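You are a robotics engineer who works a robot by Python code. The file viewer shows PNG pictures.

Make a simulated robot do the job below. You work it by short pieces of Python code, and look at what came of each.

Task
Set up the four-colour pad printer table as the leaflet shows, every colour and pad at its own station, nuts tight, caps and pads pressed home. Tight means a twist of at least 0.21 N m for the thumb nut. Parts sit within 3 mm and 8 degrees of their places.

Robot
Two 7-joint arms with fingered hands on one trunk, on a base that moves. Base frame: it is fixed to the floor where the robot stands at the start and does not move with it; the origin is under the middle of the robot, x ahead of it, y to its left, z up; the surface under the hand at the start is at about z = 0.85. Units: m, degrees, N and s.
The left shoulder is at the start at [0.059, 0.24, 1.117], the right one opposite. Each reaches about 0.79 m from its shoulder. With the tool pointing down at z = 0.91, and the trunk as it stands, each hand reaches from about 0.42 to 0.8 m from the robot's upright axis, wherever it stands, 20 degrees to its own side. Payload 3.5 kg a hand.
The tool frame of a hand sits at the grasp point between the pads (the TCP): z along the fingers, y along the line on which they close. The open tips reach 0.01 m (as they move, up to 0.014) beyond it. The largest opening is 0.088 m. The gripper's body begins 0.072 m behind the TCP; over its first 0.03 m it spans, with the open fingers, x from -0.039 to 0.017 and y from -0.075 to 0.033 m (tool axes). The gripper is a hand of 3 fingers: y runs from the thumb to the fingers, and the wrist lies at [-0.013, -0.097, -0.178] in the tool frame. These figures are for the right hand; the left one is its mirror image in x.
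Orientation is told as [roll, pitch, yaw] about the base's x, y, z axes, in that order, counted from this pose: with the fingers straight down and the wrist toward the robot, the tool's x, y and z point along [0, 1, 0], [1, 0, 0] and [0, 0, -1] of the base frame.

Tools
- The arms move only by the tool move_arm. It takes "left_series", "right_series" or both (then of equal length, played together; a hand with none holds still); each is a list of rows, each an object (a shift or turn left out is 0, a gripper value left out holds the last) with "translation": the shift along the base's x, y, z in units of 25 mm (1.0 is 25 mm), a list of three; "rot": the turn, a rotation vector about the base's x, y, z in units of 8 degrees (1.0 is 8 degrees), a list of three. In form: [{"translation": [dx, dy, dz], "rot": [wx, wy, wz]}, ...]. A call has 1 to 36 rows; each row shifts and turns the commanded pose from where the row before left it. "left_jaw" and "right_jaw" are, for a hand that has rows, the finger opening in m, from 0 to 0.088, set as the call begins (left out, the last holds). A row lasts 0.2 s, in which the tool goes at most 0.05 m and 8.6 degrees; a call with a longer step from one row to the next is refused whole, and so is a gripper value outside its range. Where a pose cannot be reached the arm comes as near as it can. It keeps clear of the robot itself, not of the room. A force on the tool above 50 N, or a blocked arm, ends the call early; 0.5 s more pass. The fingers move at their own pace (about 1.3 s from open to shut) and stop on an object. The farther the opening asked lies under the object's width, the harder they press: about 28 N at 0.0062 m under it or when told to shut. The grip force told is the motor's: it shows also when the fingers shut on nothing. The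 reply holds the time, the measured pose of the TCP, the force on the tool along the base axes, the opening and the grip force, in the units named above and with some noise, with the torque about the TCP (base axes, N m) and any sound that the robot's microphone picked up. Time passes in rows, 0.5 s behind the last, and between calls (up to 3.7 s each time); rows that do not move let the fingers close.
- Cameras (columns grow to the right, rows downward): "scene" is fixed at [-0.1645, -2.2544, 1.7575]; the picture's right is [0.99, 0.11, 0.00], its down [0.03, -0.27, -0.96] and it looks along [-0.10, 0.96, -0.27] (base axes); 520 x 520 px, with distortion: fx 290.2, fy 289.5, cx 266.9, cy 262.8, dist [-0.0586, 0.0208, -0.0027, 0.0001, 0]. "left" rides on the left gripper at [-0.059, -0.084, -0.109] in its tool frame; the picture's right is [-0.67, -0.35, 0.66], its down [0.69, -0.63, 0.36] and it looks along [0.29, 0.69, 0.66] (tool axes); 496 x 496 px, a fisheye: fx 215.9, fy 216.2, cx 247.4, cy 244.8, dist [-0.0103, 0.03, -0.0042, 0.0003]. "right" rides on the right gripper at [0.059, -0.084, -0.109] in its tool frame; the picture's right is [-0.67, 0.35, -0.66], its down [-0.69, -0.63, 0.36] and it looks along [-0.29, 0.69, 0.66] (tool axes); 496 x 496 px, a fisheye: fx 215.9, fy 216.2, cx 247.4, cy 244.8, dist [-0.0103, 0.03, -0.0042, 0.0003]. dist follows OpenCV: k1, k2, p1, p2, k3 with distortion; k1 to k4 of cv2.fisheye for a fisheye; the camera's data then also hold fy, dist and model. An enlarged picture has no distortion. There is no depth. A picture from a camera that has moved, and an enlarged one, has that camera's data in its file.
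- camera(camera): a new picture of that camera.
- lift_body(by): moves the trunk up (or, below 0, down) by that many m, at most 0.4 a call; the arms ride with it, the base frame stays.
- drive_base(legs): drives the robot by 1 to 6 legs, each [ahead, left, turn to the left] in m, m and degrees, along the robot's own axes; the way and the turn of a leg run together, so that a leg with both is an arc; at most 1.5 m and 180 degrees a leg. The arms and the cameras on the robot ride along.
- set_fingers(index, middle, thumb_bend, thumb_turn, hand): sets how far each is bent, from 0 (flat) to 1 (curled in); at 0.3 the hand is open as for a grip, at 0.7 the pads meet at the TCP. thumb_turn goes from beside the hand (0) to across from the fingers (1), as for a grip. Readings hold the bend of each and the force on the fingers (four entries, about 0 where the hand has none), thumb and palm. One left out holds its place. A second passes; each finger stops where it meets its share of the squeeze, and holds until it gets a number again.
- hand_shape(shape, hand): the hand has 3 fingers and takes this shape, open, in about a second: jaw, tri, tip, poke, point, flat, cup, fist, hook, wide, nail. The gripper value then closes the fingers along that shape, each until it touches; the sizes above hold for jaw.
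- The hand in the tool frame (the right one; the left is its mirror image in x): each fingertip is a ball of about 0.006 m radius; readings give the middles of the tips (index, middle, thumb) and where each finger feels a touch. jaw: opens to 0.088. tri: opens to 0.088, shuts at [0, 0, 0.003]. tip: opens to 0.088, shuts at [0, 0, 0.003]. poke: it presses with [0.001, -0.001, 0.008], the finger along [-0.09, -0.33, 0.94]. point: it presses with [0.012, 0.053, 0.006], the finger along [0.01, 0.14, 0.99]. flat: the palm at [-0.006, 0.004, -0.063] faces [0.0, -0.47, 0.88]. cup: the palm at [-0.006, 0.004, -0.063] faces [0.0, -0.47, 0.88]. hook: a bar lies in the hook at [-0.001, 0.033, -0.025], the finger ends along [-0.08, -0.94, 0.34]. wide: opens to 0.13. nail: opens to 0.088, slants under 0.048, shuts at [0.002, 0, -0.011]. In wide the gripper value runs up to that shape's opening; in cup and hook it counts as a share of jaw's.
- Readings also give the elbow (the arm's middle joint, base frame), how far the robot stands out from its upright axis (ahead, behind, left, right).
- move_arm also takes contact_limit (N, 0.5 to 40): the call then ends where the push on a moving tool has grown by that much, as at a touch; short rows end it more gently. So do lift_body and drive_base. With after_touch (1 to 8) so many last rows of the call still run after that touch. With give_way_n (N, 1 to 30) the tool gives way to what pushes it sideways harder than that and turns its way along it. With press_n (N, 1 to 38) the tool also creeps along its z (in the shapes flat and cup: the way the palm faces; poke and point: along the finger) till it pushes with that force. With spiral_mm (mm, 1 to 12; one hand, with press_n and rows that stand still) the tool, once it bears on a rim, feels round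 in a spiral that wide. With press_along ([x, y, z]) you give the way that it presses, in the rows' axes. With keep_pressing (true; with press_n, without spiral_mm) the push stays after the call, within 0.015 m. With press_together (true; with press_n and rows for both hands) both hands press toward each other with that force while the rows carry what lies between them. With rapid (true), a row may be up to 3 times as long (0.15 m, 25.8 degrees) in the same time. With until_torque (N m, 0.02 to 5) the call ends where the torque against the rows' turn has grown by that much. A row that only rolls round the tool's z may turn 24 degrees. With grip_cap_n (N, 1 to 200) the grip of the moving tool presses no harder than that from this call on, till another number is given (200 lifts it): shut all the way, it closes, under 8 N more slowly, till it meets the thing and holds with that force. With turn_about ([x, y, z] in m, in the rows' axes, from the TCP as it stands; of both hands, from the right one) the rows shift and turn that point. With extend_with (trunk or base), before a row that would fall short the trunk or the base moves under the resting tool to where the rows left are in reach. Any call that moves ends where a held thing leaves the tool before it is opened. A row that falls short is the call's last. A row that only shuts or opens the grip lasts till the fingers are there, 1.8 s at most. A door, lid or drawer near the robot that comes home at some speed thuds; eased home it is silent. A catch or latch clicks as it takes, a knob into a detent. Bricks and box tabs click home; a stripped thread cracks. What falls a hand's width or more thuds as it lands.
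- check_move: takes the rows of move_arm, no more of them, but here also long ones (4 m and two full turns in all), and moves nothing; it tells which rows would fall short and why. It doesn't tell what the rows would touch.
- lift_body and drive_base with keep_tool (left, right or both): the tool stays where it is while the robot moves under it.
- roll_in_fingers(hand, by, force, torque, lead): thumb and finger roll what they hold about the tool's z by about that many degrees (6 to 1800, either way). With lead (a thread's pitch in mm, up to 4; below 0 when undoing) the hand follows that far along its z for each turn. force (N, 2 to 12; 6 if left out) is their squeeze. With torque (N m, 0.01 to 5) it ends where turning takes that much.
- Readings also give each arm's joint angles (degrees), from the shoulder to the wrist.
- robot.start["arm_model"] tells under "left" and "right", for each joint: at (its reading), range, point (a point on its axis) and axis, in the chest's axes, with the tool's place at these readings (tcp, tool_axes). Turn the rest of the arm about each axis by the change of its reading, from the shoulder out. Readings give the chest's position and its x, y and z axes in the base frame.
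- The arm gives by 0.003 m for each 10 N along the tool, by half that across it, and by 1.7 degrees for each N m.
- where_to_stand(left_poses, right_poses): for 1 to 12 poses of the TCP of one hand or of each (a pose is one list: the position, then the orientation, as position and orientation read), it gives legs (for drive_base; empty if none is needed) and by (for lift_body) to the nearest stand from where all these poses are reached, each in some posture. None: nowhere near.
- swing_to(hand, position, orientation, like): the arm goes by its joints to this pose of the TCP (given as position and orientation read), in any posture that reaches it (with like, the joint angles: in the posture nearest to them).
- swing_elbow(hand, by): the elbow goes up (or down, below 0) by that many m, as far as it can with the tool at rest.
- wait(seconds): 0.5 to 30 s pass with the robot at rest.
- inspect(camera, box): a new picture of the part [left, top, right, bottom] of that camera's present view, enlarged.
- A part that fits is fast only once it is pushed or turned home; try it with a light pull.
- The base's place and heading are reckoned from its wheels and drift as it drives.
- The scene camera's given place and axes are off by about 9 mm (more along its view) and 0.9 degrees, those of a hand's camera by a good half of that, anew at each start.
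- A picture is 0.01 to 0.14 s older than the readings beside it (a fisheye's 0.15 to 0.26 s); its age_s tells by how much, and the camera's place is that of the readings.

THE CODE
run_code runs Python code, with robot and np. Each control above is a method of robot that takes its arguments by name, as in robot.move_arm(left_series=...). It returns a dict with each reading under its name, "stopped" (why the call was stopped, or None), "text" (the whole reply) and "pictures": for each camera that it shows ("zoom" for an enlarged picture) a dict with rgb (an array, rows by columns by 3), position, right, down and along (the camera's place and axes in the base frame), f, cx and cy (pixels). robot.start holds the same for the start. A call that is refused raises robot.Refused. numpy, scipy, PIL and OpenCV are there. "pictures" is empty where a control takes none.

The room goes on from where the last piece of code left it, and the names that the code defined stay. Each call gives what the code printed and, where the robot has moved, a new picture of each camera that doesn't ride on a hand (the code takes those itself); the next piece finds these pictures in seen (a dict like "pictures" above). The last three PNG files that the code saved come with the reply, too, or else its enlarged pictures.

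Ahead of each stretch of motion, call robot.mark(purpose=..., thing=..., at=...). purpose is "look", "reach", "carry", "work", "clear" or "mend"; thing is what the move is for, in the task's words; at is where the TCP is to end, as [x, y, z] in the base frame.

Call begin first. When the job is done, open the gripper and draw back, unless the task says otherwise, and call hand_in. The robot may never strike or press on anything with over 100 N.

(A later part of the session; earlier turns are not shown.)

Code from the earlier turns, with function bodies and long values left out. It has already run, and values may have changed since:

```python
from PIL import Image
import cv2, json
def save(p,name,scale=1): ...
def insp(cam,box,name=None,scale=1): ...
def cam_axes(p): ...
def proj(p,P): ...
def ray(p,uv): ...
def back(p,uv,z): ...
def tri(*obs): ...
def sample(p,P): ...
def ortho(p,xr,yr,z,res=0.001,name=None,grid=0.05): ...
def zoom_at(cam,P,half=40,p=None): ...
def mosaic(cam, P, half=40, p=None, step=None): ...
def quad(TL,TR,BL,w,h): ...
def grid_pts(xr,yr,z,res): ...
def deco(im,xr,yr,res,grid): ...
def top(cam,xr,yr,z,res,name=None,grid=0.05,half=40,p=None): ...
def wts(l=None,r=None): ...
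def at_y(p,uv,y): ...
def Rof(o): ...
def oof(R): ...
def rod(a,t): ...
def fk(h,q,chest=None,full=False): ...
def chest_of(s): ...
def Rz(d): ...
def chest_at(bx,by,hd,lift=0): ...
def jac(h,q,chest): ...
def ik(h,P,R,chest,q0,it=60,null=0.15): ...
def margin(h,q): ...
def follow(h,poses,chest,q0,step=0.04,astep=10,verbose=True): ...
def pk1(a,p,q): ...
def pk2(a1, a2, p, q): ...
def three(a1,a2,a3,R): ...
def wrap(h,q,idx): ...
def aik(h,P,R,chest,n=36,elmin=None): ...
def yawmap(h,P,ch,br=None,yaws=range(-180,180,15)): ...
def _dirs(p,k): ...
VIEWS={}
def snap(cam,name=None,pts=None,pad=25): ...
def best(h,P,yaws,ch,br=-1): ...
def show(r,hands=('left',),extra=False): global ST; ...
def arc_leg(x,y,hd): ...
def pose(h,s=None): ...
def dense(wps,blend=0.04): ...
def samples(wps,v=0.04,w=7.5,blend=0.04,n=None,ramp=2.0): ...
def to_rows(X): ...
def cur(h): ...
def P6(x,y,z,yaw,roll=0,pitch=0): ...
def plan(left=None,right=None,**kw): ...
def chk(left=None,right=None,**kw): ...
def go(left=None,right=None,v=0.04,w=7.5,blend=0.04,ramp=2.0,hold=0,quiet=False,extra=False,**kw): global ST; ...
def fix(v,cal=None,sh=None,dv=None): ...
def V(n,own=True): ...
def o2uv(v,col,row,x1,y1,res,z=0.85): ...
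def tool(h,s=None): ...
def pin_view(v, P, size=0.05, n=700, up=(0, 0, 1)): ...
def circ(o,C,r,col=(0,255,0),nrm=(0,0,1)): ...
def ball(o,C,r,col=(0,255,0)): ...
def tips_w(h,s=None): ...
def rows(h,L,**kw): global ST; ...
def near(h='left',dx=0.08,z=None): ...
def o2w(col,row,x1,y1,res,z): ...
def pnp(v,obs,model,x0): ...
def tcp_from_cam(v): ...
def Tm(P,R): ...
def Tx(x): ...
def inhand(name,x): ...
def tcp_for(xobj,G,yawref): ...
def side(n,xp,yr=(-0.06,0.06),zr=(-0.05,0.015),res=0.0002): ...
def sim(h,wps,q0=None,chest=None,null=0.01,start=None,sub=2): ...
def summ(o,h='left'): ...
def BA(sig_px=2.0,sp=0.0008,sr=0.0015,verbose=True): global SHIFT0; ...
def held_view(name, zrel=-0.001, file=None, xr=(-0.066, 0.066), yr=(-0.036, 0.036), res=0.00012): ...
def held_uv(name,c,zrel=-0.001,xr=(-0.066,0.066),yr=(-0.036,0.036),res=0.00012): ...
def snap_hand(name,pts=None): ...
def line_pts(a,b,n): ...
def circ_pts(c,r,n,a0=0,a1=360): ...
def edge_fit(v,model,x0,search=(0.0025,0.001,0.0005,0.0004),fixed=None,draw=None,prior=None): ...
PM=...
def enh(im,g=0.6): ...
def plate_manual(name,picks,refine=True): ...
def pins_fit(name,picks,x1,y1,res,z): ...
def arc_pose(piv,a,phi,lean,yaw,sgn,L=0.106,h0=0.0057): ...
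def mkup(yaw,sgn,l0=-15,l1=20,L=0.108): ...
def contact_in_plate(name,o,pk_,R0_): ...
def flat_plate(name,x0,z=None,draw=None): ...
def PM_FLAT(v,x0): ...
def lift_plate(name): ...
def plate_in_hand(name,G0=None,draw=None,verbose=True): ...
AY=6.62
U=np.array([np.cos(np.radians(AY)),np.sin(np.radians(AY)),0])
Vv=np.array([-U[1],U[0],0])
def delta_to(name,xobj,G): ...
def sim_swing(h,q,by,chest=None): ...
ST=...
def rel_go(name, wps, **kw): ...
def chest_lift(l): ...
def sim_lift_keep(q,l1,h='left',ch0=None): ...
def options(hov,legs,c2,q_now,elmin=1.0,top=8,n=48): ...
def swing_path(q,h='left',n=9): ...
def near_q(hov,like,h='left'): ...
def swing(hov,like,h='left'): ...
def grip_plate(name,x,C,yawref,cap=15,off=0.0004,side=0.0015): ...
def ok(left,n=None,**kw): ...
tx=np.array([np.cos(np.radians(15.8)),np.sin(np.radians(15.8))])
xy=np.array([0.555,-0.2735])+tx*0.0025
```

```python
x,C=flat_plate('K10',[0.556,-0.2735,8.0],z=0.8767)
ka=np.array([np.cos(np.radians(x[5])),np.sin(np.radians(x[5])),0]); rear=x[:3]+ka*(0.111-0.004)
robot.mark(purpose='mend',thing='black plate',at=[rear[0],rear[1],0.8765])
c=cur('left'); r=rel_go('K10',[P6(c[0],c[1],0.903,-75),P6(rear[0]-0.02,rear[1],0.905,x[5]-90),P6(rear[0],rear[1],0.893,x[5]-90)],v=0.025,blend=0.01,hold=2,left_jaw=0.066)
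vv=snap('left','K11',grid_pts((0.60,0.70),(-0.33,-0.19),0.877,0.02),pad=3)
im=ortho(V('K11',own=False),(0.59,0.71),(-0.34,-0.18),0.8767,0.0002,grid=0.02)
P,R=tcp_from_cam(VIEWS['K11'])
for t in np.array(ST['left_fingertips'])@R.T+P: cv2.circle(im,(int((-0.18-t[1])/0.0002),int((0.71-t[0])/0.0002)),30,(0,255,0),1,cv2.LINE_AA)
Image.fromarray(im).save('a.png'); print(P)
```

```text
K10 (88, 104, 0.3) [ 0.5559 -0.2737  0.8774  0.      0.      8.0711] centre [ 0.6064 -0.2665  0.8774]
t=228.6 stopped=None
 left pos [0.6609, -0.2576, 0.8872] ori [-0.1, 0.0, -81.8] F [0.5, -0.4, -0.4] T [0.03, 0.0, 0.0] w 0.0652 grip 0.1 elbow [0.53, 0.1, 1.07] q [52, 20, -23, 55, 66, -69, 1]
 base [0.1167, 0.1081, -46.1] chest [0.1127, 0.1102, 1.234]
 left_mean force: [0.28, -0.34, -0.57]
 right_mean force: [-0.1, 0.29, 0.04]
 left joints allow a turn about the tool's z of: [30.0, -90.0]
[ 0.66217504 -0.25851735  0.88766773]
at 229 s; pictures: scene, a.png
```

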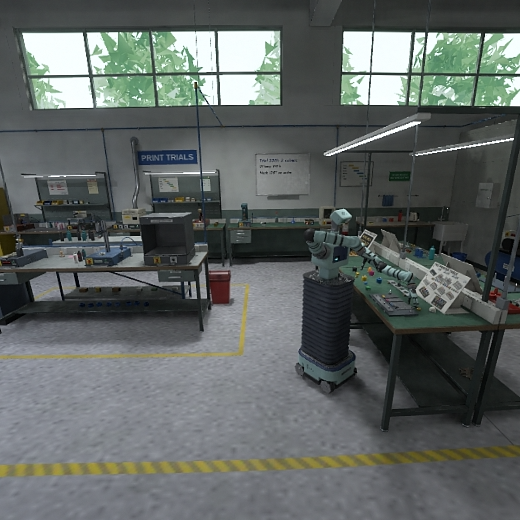

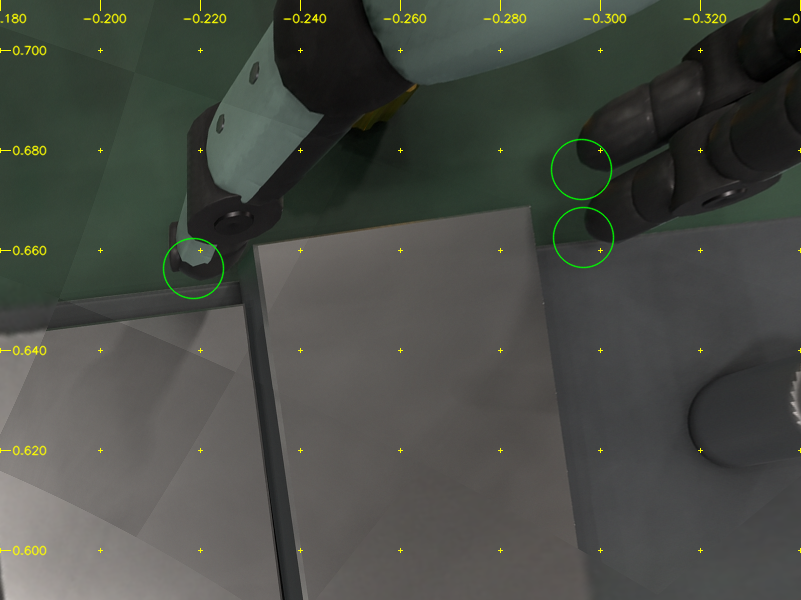

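```python
r=rows('left',[[0,0,-0.0035]]*3+[[0,0,0]],contact_limit=4)
r=rows('left',[[0,0,0]]*6,left_jaw=0.0,grip_cap_n=10)
if r['left_finger_force']>7:
    r=rows('left',[np.r_[-Vv*0.002+U*0.0002,0,0,-0.15]]*8+[[0,0,0]]*2)
vv=snap('left','K12',grid_pts((0.53,0.68),(-0.35,-0.19),0.877,0.02),pad=3)
ortho(V('K12',own=False),(0.51,0.69),(-0.37,-0.17),0.8767,0.00025,'a.png',grid=0.02)
```

```text
t=229.6 stopped=None
 left pos [0.6602, -0.2579, 0.876] ori [0.0, 0.0, -81.8] F [0.2, 0.0, -0.6] T [-0.02, 0.0, 0.02] w 0.0652 grip 0.1 elbow [0.53, 0.1, 1.07] q [52, 20, -24, 53, 65, -67, -1]
   tips [[-0.0051, 0.0379, 0.0024], [0.0085, 0.0394, 0.003], [-0.0002, -0.0402, 0.0023]] ff [0.1, 0.0, 0.0, 0.1, 0.1, 0.0]
 base [0.1167, 0.1081, -46.1] chest [0.1128, 0.1102, 1.234]
 left joints allow a turn about the tool's z of: [20.0, -90.0]
t=231.7 stopped=None
 left pos [0.6601, -0.2578, 0.8763] ori [0.0, 0.0, -81.8] F [-0.5, -0.3, 0.0] T [-0.01, -0.03, 0.0] w 0.0409 grip 0.1 elbow [0.53, 0.1, 1.07] q [52, 20, -24, 53, 65, -67, -1]
   tips [[-0.0051, 0.0338, 0.0034], [0.0092, 0.0093, 0.0031], [0.0001, -0.0332, 0.0026]] ff [0.6, 0.1, 0.0, 0.0, 0.4, 0.0]
 base [0.1167, 0.1081, -46.1] chest [0.1126, 0.1103, 1.234]
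 left_mean force: [-0.05, -0.1, 0.56]
 left_touch: [[-0.007, 0.0343, 0.0071], None, [-0.0002, -0.0267, 0.0022]]
 right_mean force: [-0.17, -0.14, 0.07]
 left joints allow a turn about the tool's z of: [20.0, -90.0]
at 232 s; pictures: scene, a.png
```

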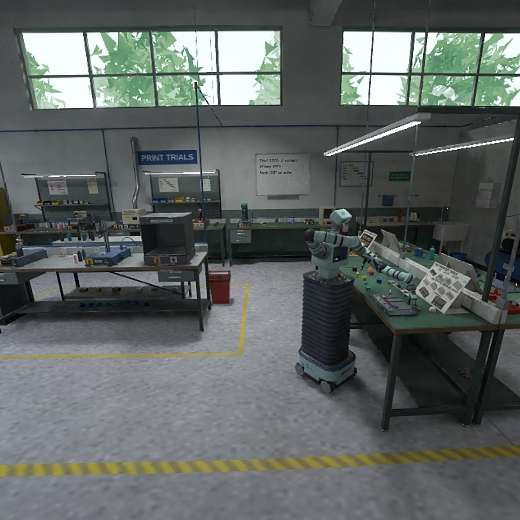

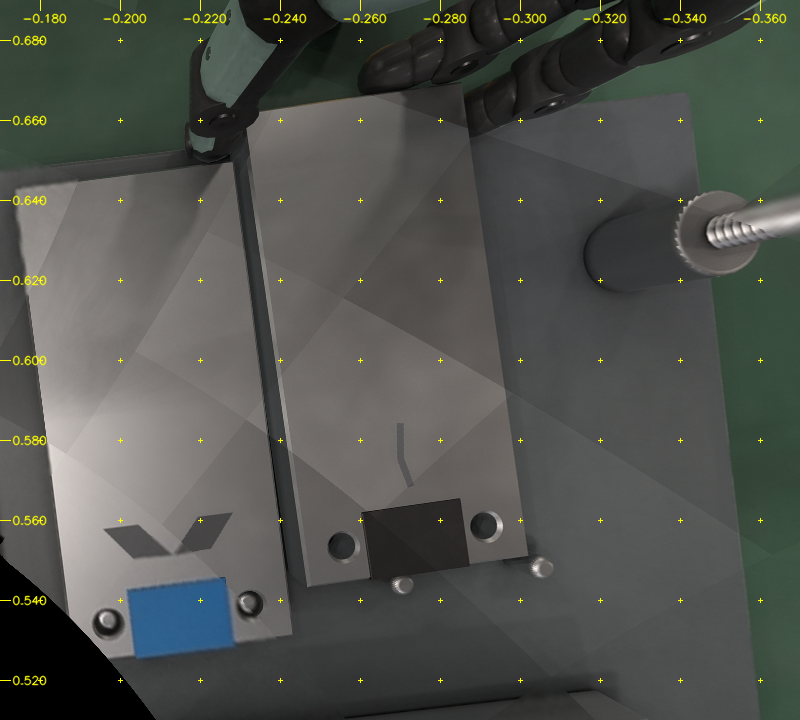

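```python
r=rows('left',[[0,0,0]]*3)
if r['left_finger forces'][4]>4:
    r=rows('left',[np.r_[-Vv*0.002+U*0.0002,0,0,-0.15]]*8+[[0,0,0]]*2)
vv=snap('left','K12',grid_pts((0.53,0.68),(-0.35,-0.19),0.877,0.02),pad=3)
ortho(V('K12',own=False),(0.51,0.69),(-0.37,-0.17),0.8767,0.00025,'a.png',grid=0.02)
```

```text
t=232.8 stopped=None
 left pos [0.6604, -0.2576, 0.8763] ori [0.0, 0.1, -81.8] F [0.5, 1.9, 0.5] T [0.07, 0.03, 0.06] w 0.0326 grip 10.0 elbow [0.53, 0.1, 1.07] q [52, 20, -24, 53, 65, -67, -1]
   tips [[-0.0051, 0.0338, 0.0034], [0.0088, 0.0006, 0.0015], [-0.0003, -0.0302, 0.0032]] ff [8.5, 0.1, 0.0, 0.0, 10.3, 0.0]
 base [0.1167, 0.1082, -46.1] chest [0.1126, 0.1104, 1.234]
 left_mean force: [-0.11, 0.78, 0.83]
 left_touch: [[-0.0053, 0.0315, 0.0032], None, [-0.0007, -0.0256, 0.0028]]
 right_mean force: [0.22, 0.07, -0.06]
 left joints allow a turn about the tool's z of: [20.0, -90.0]
t=234.9 stopped=None
 left pos [0.6655, -0.2743, 0.8772] ori [0.0, 0.2, -83.0] F [-0.4, 0.9, 0.7] T [-0.02, 0.0, -0.1] w 0.0326 grip 9.7 elbow [0.52, 0.07, 1.08] q [57, 17, -23, 44, 66, -64, -7]
   tips [[-0.0051, 0.0338, 0.0034], [0.0088, 0.0006, 0.0015], [-0.0012, -0.0292, 0.0026]] ff [8.2, 0.0, 0.0, 0.0, 9.2, 0.0]
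 base [0.1167, 0.1081, -46.1] chest [0.1128, 0.1101, 1.234]
 left_mean force: [0.25, 1.74, -0.08]
 left_touch: [[-0.0049, 0.0309, 0.0032], None, [0.0003, -0.0247, 0.0024]]
 right_mean force: [0.13, 0.12, 0.48]
 left joints allow a turn about the tool's z of: [10.0, -80.0]
at 235 s; pictures: scene, a.png
```

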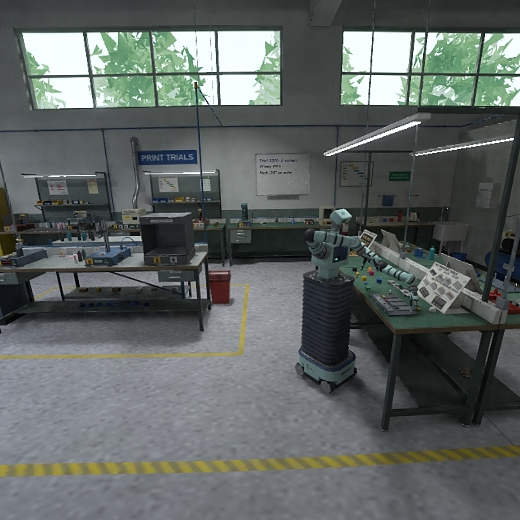

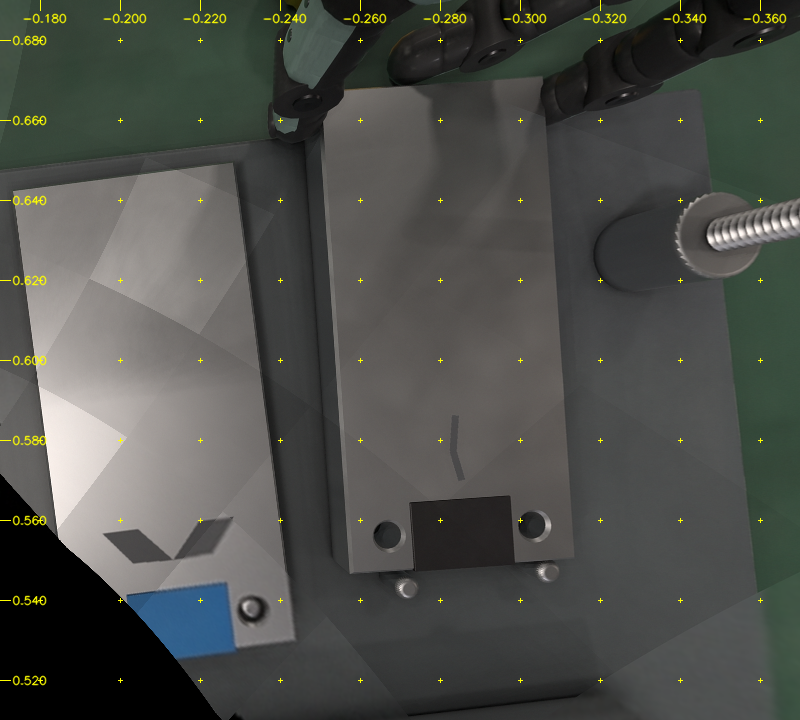

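```python
import inspect as _insp
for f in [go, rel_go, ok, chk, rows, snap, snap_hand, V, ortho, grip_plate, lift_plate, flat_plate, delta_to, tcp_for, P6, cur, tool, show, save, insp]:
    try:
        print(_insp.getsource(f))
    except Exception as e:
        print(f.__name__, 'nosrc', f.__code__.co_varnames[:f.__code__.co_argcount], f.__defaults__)
print(ST['text'][:2500])
r=robot.camera(camera='left')
save(r['pictures']['left']['rgb'],'now_left.png')
```

```text
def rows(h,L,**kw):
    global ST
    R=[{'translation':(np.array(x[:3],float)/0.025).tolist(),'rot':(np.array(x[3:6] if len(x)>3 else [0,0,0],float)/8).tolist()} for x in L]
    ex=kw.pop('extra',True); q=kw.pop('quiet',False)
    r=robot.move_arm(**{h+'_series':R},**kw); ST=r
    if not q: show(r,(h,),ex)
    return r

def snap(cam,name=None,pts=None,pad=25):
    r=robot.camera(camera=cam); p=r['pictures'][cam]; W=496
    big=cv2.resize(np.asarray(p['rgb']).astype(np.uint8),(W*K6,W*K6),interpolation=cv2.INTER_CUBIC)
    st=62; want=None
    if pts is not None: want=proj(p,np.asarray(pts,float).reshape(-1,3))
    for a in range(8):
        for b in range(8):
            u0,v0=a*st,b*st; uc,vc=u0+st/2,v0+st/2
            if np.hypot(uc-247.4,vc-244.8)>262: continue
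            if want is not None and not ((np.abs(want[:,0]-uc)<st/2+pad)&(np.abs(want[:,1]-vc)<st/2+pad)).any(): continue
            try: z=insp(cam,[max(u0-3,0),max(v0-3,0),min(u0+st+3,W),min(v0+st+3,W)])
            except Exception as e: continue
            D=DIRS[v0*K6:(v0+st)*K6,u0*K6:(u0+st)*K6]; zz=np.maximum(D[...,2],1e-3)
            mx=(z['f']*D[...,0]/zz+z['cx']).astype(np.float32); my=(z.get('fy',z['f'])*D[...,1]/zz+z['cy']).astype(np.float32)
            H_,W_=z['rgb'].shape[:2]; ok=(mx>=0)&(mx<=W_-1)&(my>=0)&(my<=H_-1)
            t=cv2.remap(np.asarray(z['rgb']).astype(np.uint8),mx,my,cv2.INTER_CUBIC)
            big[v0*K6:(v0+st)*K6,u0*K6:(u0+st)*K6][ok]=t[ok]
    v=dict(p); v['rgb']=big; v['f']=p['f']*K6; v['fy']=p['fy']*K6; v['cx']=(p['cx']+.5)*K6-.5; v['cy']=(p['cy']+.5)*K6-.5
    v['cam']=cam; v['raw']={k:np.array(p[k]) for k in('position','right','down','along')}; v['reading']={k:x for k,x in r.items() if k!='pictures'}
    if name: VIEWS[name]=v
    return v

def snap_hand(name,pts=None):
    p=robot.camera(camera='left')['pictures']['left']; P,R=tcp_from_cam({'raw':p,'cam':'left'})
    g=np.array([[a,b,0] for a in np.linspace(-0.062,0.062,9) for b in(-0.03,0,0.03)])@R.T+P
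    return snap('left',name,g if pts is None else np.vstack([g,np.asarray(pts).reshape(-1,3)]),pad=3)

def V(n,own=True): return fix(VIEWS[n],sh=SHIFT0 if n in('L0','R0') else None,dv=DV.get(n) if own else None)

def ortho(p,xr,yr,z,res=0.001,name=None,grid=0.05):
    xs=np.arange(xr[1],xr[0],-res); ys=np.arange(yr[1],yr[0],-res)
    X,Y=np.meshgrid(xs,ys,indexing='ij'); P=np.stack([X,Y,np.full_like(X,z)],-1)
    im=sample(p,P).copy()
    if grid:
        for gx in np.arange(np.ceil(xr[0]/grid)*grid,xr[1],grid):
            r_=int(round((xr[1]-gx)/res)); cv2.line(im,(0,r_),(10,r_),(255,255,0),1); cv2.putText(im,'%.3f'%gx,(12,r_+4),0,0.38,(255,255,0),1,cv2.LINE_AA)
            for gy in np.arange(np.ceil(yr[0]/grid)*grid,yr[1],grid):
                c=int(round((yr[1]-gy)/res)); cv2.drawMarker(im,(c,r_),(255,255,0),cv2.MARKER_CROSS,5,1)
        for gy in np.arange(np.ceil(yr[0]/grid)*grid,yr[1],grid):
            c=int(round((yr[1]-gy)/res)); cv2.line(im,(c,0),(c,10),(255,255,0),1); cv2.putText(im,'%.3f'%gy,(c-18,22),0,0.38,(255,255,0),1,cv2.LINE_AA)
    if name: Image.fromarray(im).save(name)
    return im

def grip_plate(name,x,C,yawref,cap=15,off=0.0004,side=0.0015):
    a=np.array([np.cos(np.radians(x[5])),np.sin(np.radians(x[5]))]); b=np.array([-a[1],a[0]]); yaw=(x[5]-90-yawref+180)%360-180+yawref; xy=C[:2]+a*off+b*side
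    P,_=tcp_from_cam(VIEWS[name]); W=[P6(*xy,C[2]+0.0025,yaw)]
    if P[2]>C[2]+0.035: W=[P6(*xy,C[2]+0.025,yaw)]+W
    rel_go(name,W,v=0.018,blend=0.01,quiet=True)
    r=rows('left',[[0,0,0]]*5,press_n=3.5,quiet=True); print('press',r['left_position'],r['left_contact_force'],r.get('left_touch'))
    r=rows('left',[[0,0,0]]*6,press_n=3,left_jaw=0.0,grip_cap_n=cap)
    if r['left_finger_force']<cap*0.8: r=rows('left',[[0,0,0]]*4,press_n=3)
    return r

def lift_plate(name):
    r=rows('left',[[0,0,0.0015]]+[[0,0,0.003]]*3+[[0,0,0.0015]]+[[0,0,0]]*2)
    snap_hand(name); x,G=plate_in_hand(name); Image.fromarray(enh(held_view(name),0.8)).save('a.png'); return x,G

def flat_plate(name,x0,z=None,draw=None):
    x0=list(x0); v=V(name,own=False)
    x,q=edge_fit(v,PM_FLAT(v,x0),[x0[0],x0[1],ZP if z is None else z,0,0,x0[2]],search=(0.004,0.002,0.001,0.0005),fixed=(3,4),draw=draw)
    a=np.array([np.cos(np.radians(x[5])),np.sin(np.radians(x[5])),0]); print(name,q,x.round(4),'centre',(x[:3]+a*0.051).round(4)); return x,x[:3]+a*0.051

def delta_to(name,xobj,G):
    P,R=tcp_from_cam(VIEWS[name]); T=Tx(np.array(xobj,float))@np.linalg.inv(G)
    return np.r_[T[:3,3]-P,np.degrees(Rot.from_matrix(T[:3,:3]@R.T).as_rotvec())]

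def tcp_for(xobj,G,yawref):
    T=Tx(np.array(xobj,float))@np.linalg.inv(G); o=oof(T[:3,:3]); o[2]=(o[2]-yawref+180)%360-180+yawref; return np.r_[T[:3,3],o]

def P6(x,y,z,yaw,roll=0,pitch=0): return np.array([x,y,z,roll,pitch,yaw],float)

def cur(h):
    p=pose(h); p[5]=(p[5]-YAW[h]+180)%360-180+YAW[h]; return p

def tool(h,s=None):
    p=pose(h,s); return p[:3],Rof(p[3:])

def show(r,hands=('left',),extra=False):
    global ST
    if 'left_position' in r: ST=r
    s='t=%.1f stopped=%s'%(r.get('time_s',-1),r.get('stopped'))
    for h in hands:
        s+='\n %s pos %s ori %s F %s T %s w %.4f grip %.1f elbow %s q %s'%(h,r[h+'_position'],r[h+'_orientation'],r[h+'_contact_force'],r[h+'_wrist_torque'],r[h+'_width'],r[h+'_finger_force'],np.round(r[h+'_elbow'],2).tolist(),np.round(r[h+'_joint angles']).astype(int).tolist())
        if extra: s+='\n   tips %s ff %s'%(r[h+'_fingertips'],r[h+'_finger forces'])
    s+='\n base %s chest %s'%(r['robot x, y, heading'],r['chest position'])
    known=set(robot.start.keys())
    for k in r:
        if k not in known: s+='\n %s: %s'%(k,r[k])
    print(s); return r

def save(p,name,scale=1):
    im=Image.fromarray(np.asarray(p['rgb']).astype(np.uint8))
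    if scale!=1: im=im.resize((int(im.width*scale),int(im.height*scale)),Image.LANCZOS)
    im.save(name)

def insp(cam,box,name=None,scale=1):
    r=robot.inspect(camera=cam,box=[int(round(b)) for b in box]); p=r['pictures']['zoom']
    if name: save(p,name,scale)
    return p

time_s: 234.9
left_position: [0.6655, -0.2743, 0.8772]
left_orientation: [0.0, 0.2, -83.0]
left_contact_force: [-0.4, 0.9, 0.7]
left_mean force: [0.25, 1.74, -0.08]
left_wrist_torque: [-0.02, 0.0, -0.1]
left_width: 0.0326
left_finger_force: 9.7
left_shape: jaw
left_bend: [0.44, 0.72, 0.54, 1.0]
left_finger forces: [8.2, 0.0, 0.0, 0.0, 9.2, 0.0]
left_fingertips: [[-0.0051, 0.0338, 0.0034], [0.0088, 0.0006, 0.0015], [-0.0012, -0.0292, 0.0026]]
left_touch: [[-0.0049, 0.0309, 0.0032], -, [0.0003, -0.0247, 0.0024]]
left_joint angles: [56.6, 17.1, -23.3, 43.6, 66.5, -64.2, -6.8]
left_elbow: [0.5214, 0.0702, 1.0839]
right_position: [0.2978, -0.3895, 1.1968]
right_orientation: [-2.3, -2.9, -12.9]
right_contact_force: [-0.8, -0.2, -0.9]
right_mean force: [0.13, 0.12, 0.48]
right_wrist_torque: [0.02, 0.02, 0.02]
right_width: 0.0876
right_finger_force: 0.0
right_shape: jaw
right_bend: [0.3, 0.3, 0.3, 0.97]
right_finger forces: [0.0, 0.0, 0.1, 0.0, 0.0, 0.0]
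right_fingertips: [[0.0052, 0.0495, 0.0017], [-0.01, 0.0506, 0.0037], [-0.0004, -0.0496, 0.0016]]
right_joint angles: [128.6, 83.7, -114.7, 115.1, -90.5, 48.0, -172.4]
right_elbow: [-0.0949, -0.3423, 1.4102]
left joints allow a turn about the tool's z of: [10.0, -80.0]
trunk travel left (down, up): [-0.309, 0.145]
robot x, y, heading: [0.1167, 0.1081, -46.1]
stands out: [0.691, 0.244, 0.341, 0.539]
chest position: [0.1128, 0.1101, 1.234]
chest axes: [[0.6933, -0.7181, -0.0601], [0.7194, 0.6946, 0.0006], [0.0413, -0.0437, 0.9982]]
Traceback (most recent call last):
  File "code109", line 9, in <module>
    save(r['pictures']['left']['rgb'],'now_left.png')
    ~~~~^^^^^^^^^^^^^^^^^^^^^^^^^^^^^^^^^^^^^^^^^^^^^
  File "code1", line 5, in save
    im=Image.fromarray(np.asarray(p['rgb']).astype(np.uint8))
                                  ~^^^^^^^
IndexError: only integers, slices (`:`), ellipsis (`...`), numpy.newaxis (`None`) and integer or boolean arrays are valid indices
at 235 s; pictures: none, as the robot has not moved
```

```python
r=robot.camera(camera='left')
save(r['pictures']['left'],'now_left.png',1.6)
r=robot.camera(camera='scene'); 
z=insp('scene',[270,170,420,290],'now_scene.png')
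print(VIEWS.keys())
```

```text
dict_keys(['L0', 'R0', 'L1', 'R1', 'L2', 'R2', 'L3', 'L4', 'L5', 'L6', 'L7', 'L8', 'L9', 'M0', 'M1', 'M2', 'M3', 'M4', 'M5', 'M6', 'M7', 'A1', 'F0', 'F1', 'F2', 'F3', 'F4', 'Y0', 'Y1', 'Y2', 'Y3', 'B0', 'B1', 'B2', 'B3', 'B4', 'K0', 'K1', 'K2', 'K3', 'K4', 'K5', 'K6', 'K7', 'K8', 'K9', 'K10', 'K11', 'K12'])
at 235 s; pictures: now_left.png, now_scene.png
```

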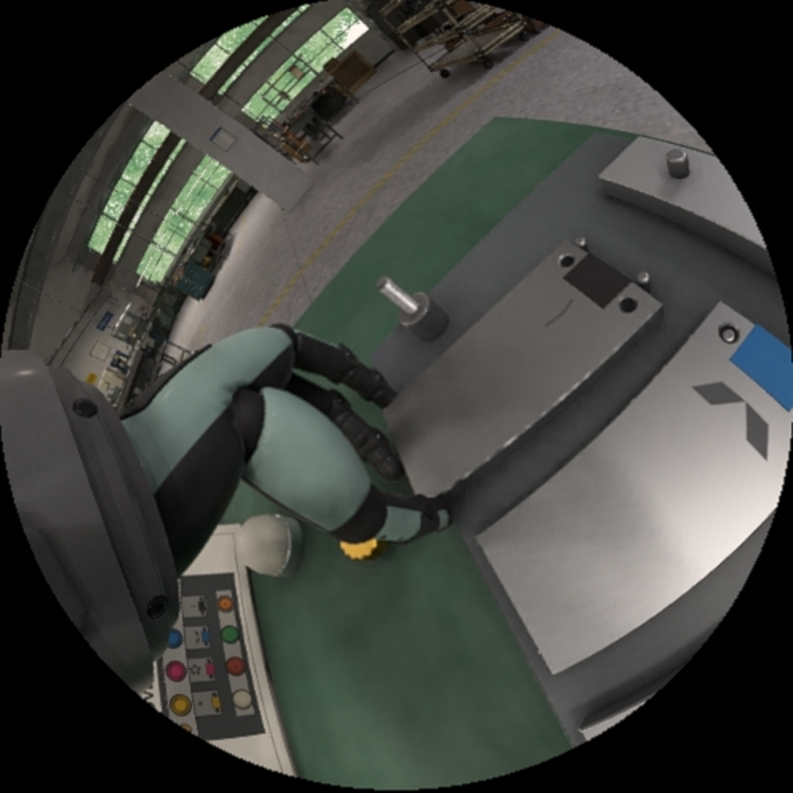

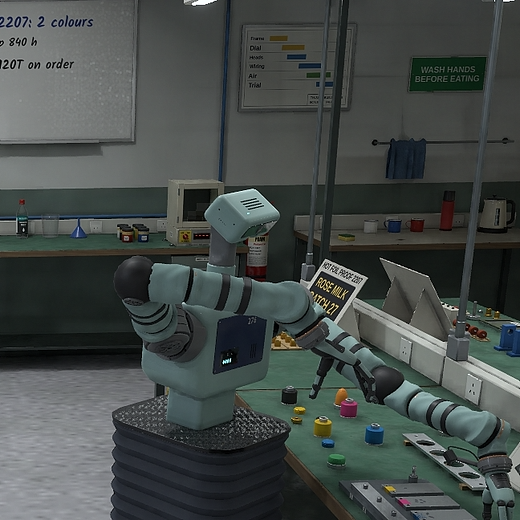

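```python
hm=np.array([0.5574,-0.2855]); a=np.array([np.cos(np.radians(3.6)),np.sin(np.radians(3.6))]); b=np.array([-a[1],a[0]])
gxy=hm+a*0.029-b*0.0005
c=cur('left'); print(c,gxy)
W=[P6(c[0],c[1]-0.001,0.895,-83.5),P6(0.645,-0.279,0.925,-84.5),P6(0.605,-0.283,0.922,-86),P6(*gxy,0.902,-86.4)]
o=ok(W,v=0.02); print(o); print(summ(sim('left',W)))
if o[0]:
    robot.mark(purpose='mend',thing='black plate',at=[float(gxy[0]),float(gxy[1]),0.878])
    rows('left',[[0,0,0]]*3,left_jaw=0.064)
    go(W,v=0.02,blend=0.015,hold=2,extra=True)
    v=snap_hand('K13',[[0.545,-0.29,0.875],[0.627,-0.3375,0.89],[0.54,-0.22,0.877]])
    ortho(V('K13',own=False),(0.51,0.69),(-0.36,-0.19),0.8767,res=0.0002,name='a.png',grid=0.02)
    save(v,'b.png',0.3)
```

```text
[  0.6655  -0.2743   0.8772   0.       0.2    -83.    ] [ 0.58637417 -0.28417809]
(True, 'every row is in reach')
minmarg 39 err 0.000 maxdq 5 elbow min [0.51 0.09 1.06] end q [ 51.  16. -27.  64.  63. -74.  10.] elbow [0.51 0.09 1.06]
t=236.9 stopped=None
 left pos [0.664, -0.2757, 0.8771] ori [0.0, 0.3, -82.9] F [0.7, -0.5, 0.3] T [-0.04, 0.03, -0.02] w 0.0639 grip 0.1 elbow [0.52, 0.07, 1.08] q [57, 17, -23, 44, 66, -64, -6]
   tips [[-0.0045, 0.0383, 0.0035], [0.0089, 0.0385, 0.0035], [-0.0002, -0.0386, 0.0027]] ff [0.0, 0.0, 0.1, 0.0, 0.0, 0.0]
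 base [0.1167, 0.1081, -46.1] chest [0.1128, 0.11, 1.234]
 left_mean force: [-0.01, 0.08, 0.07]
 right_mean force: [-0.1, 0.03, 0.05]
 left joints allow a turn about the tool's z of: [10.0, -80.0]
t=239.0 stopped=None
 left pos [0.5857, -0.2843, 0.9031] ori [0.2, -0.4, -86.7] F [-0.9, 0.6, 0.3] T [-0.01, -0.01, 0.02] w 0.0635 grip 0.1 elbow [0.51, 0.09, 1.05] q [50, 16, -27, 66, 63, -74, 10]
   tips [[-0.0045, 0.0383, 0.0035], [0.0089, 0.0385, 0.0035], [-0.0002, -0.0386, 0.0027]] ff [0.1, 0.0, 0.0, 0.0, 0.0, 0.0]
 base [0.1167, 0.1081, -46.1] chest [0.1126, 0.1102, 1.234]
 left_mean force: [0.17, -0.35, -0.03]
 right_mean force: [-0.01, 0.14, 0.34]
 left joints allow a turn about the tool's z of: [40.0, -110.0]
at 239 s; pictures: scene, a.png, b.png
```

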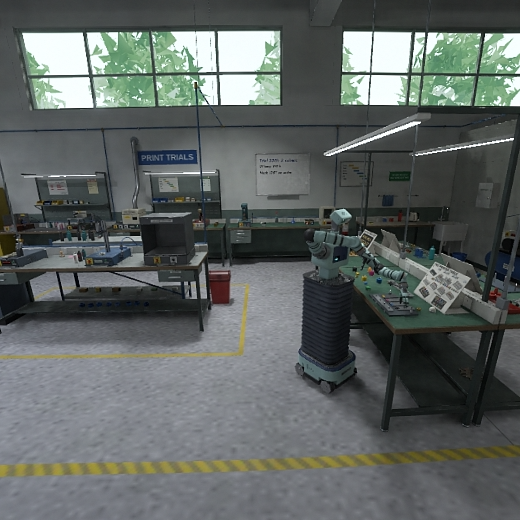

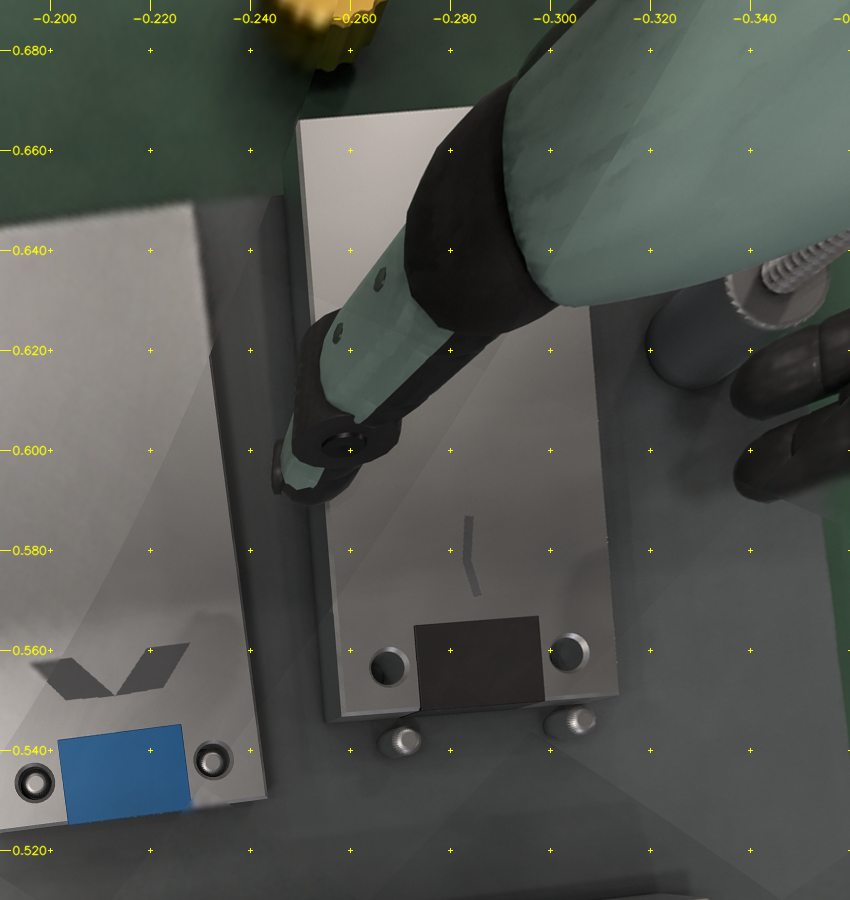

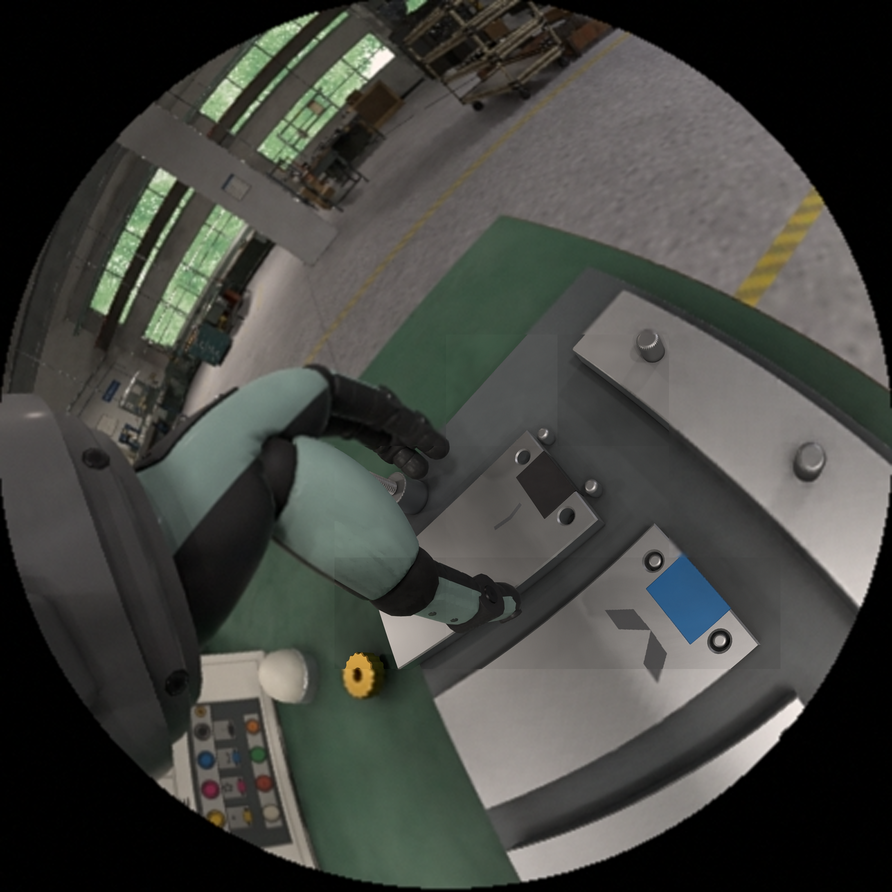

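```python
x,C=flat_plate('K13',[0.558,-0.2858,4.6],draw=('c.png',900))
print(tcp_from_cam(VIEWS['K13'])[0])
im=ortho(V('K13',own=False),(0.525,0.575),(-0.32,-0.185),0.8745,res=0.0001,name='a.png',grid=0.01)
```

```text
K13 (41, 104, 0.5) [ 0.5609 -0.2899  0.8573  0.      0.      4.7768] centre [ 0.6118 -0.2857  0.8573]
[ 0.58686982 -0.28352499  0.90259364]
at 239 s; pictures: c.png, a.png
```

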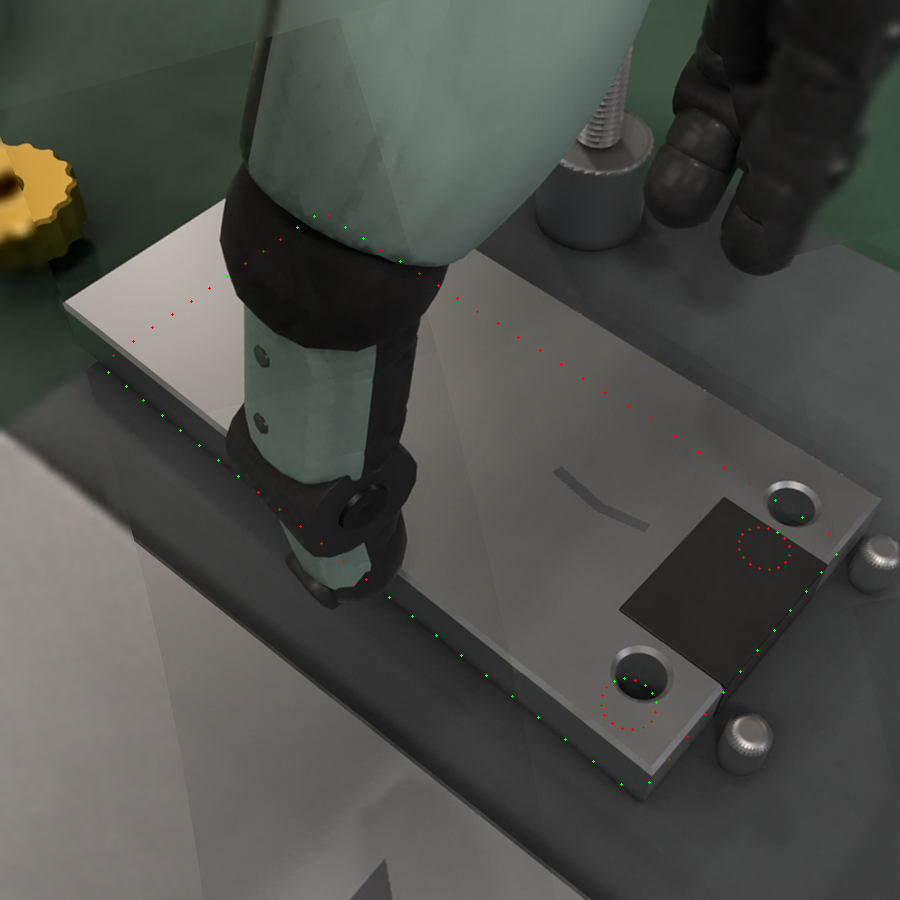

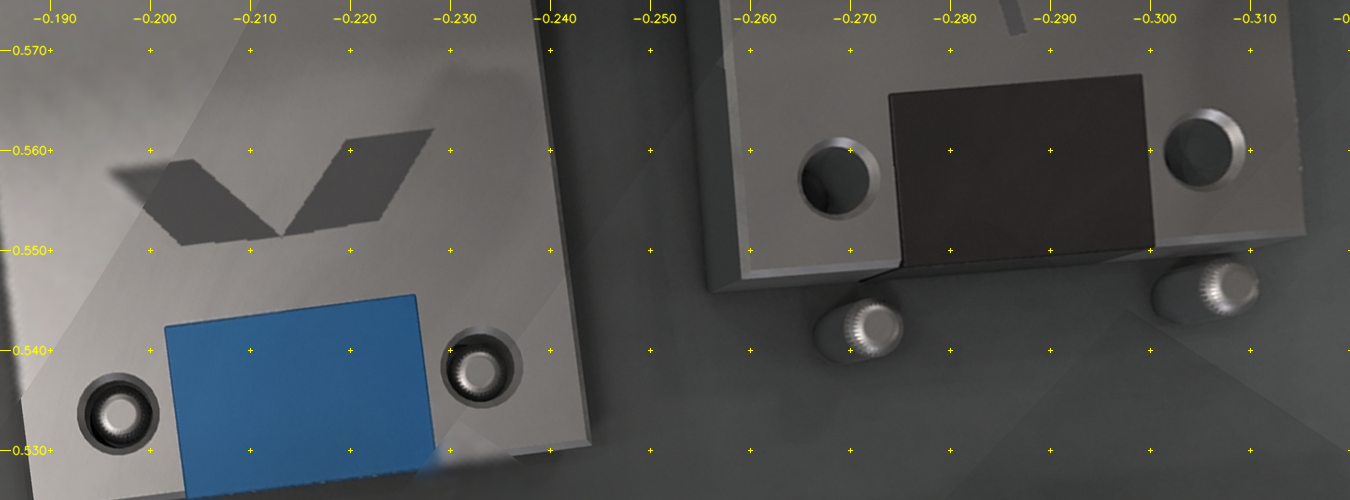

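```python
x,C=flat_plate('K13',[0.5582,-0.2858,4.5],z=0.8767,draw=(None,900))
o=edge_fit.last
P,R=tcp_from_cam(VIEWS['K13'])
tips=np.array(ST['left_fingertips'])@R.T+P
for t in tips:
    q=proj(o,t[None])[0]; rr=o['f']*0.006/np.linalg.norm(t-o['position']); cv2.circle(o['rgb'],(int(q[0]),int(q[1])),int(rr),(255,255,0),1)
Image.fromarray(o['rgb']).save('c.png'); print(tips)
a=np.array([np.cos(np.radians(x[5])),np.sin(np.radians(x[5])),0]); b=np.array([-a[1],a[0],0])
print('tips rel plate (along, left)',[(((t-x[:3])@a*1e3).round(1),((t-x[:3])@b*1e3).round(1)) for t in tips])
# blue right edge
be=np.array([[0.531,-0.2434,0.8767],[0.649,-0.2283,0.8767]]); print([(((t-x[:3])@a*1e3).round(1),((t-x[:3])@b*1e3).round(1)) for t in be])
```

```text
K13 (71, 104, 0.37) [ 0.558  -0.2856  0.8771  0.      0.      4.3136] centre [ 0.6088 -0.2817  0.8771]
[[ 0.58455576 -0.32204649  0.89941096]
 [ 0.59794551 -0.32148598  0.89943093]
 [ 0.58448586 -0.2450224   0.8995676 ]]
tips rel plate (along, left) [(np.float64(23.8), np.float64(-38.4)), (np.float64(37.2), np.float64(-38.8)), (np.float64(29.5), np.float64(38.4))]
[(np.float64(-23.7), np.float64(44.1)), (np.float64(95.1), np.float64(50.3))]
at 239 s; pictures: c.png
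```

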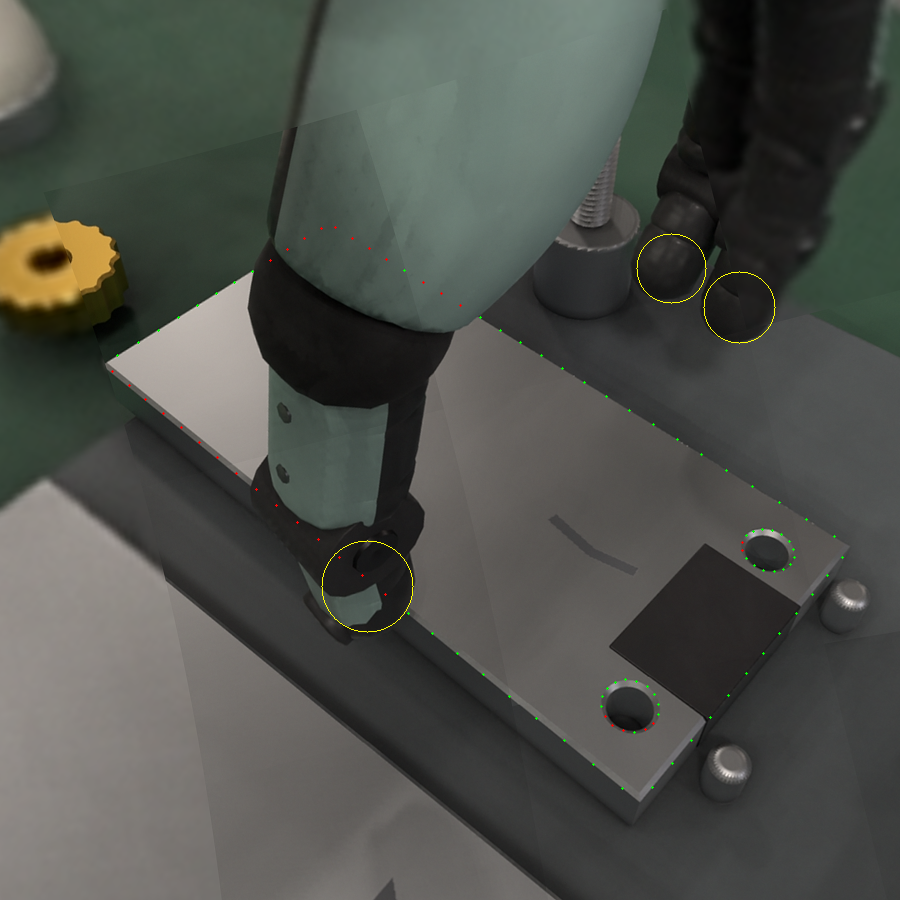

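```python
Cg=x[:3]+a*0.029; 
robot.mark(purpose='mend',thing='black plate',at=[float(Cg[0]),float(Cg[1]),0.877])
r=grip_plate('K13',x,Cg,-86,cap=15,off=0.0,side=-0.0008)
snap_hand('K14',[[0.545,-0.29,0.875],[0.54,-0.22,0.877]])
x14,C14=flat_plate('K14',[x[0],x[1],x[5]],z=0.8767,draw=('c.png',900))
G14=inhand('K14',x14); print(G14.round(4)); print(tcp_from_cam(VIEWS['K14'])[0])
```

```text
press [0.5861, -0.2839, 0.8766] [-0.7, 0.3, 4.1] [None, [0.0076, 0.0381, 0.0093], None]
t=243.3 stopped=None
 left pos [0.5861, -0.2838, 0.8763] ori [0.2, 0.0, -85.9] F [-0.1, -1.5, 3.2] T [-0.11, -0.02, -0.01] w 0.0499 grip 14.8 elbow [0.5, 0.09, 1.05] q [50, 15, -28, 62, 60, -70, 8]
   tips [[-0.0044, 0.0299, 0.0028], [0.0103, 0.0303, 0.0032], [0.0002, -0.0329, 0.0031]] ff [11.8, 7.8, 0.0, 0.0, 14.9, 0.0]
 base [0.1167, 0.1081, -46.1] chest [0.1116, 0.1091, 1.2343]
 left_mean force: [0.05, -1.04, 2.92]
 left_touch: [[-0.0052, 0.027, 0.0037], [0.0086, 0.0277, 0.0051], [-0.0005, -0.0293, 0.0023]]
 right_mean force: [-0.31, -0.06, -0.13]
 left joints allow a turn about the tool's z of: [40.0, -100.0]
K14 (59, 104, 0.81) [ 0.5576 -0.2848  0.878   0.      0.      3.6444] centre [ 0.6085 -0.2816  0.878 ]
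[[ 1.      0.0073  0.0007 -0.0289]
 [ 0.0073 -1.      0.0012 -0.0012]
 [ 0.0007 -0.0012 -1.     -0.001 ]
 [ 0.      0.      0.      1.    ]]
[ 0.5865876  -0.28403067  0.87703945]
at 243 s; pictures: scene, c.png
```

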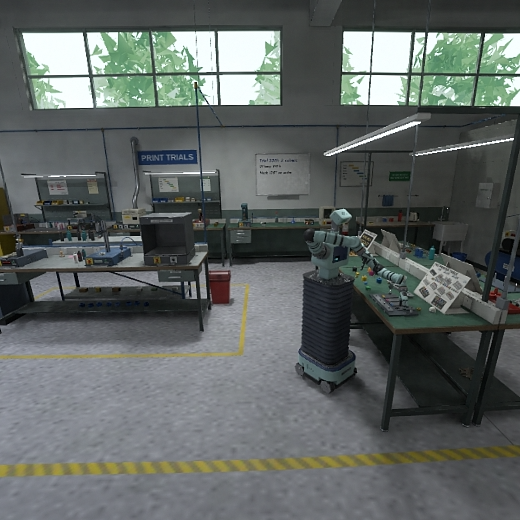

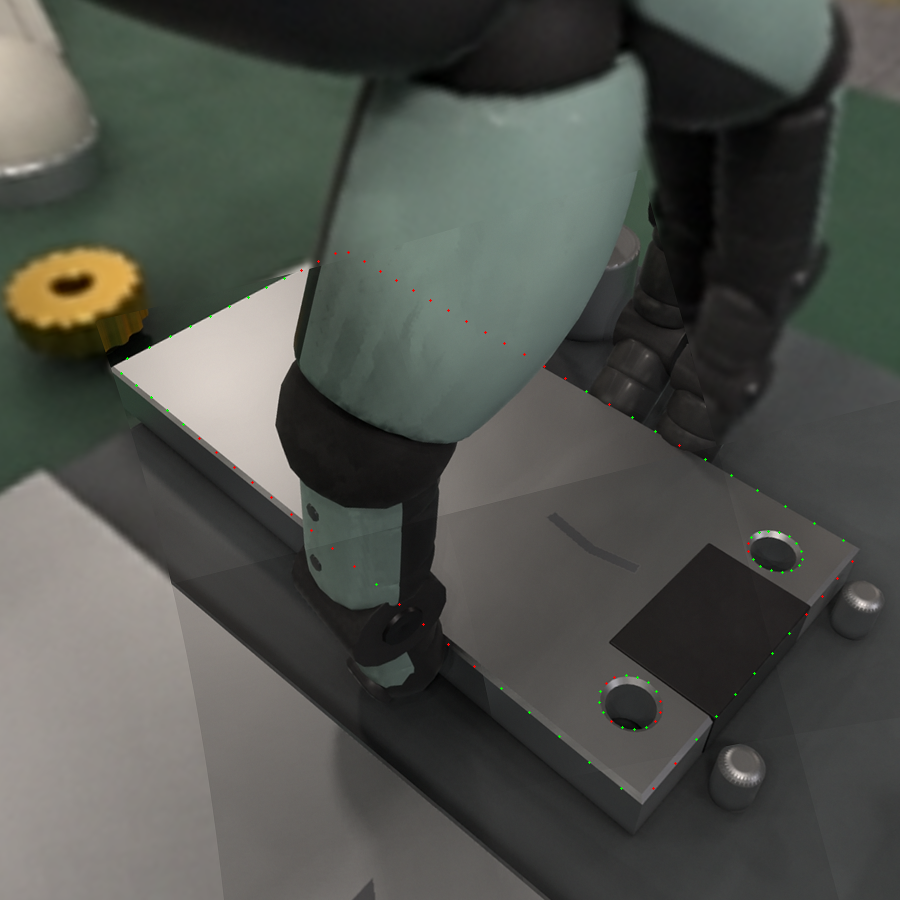

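```python
robot.mark(purpose='carry',thing='black plate',at=[0.573,-0.287,0.877])
th=6.0/3
L=[[0,0,0.0015]]+[[0.0001,0,0.0027,*(b*th)]]*3+[[0,0,0]]*2
r=rows('left',L)
snap_hand('K15',[[0.545,-0.29,0.875],[0.54,-0.22,0.877]])
x15,G15=plate_in_hand('K15',G14)
v=V('K15',own=False)
xx,q=edge_fit(v,PM,x15,search=(0.0005,),draw=('c.png',900))
im=ortho(v,(0.525,0.575),(-0.32,-0.185),0.8745,res=0.0001,name='a.png',grid=0.01)
```

```text
t=245.0 stopped=None
 left pos [0.5863, -0.2846, 0.8863] ori [-5.7, 0.3, -85.6] F [1.0, 0.6, -4.7] T [-0.07, -0.02, 0.12] w 0.0491 grip 14.5 elbow [0.51, 0.09, 1.06] q [51, 15, -25, 59, 67, -72, 6]
   tips [[-0.0044, 0.0299, 0.0028], [0.0103, 0.0303, 0.0032], [0.0002, -0.0329, 0.0031]] ff [9.9, 5.3, 0.0, 0.0, 15.4, 0.1]
 base [0.1167, 0.1081, -46.1] chest [0.1117, 0.1088, 1.235]
 left_mean force: [0.5, 0.04, -4.17]
 left_touch: [[-0.0053, 0.0259, 0.003], [0.0095, 0.0264, 0.0028], [0.0004, -0.0302, 0.0013]]
 right_mean force: [-0.14, -0.1, 0.02]
 left joints allow a turn about the tool's z of: [30.0, -100.0]
K15 (72, 90, 0.46) centre [21.93 -1.67 -1.13] z at thumb -1.37 fingers -0.90 front -1.91 rear -0.35 world [ 0.5579 -0.2832  0.8903  0.5267  6.6853  3.5628]
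at 245 s; pictures: scene, c.png, a.png
```

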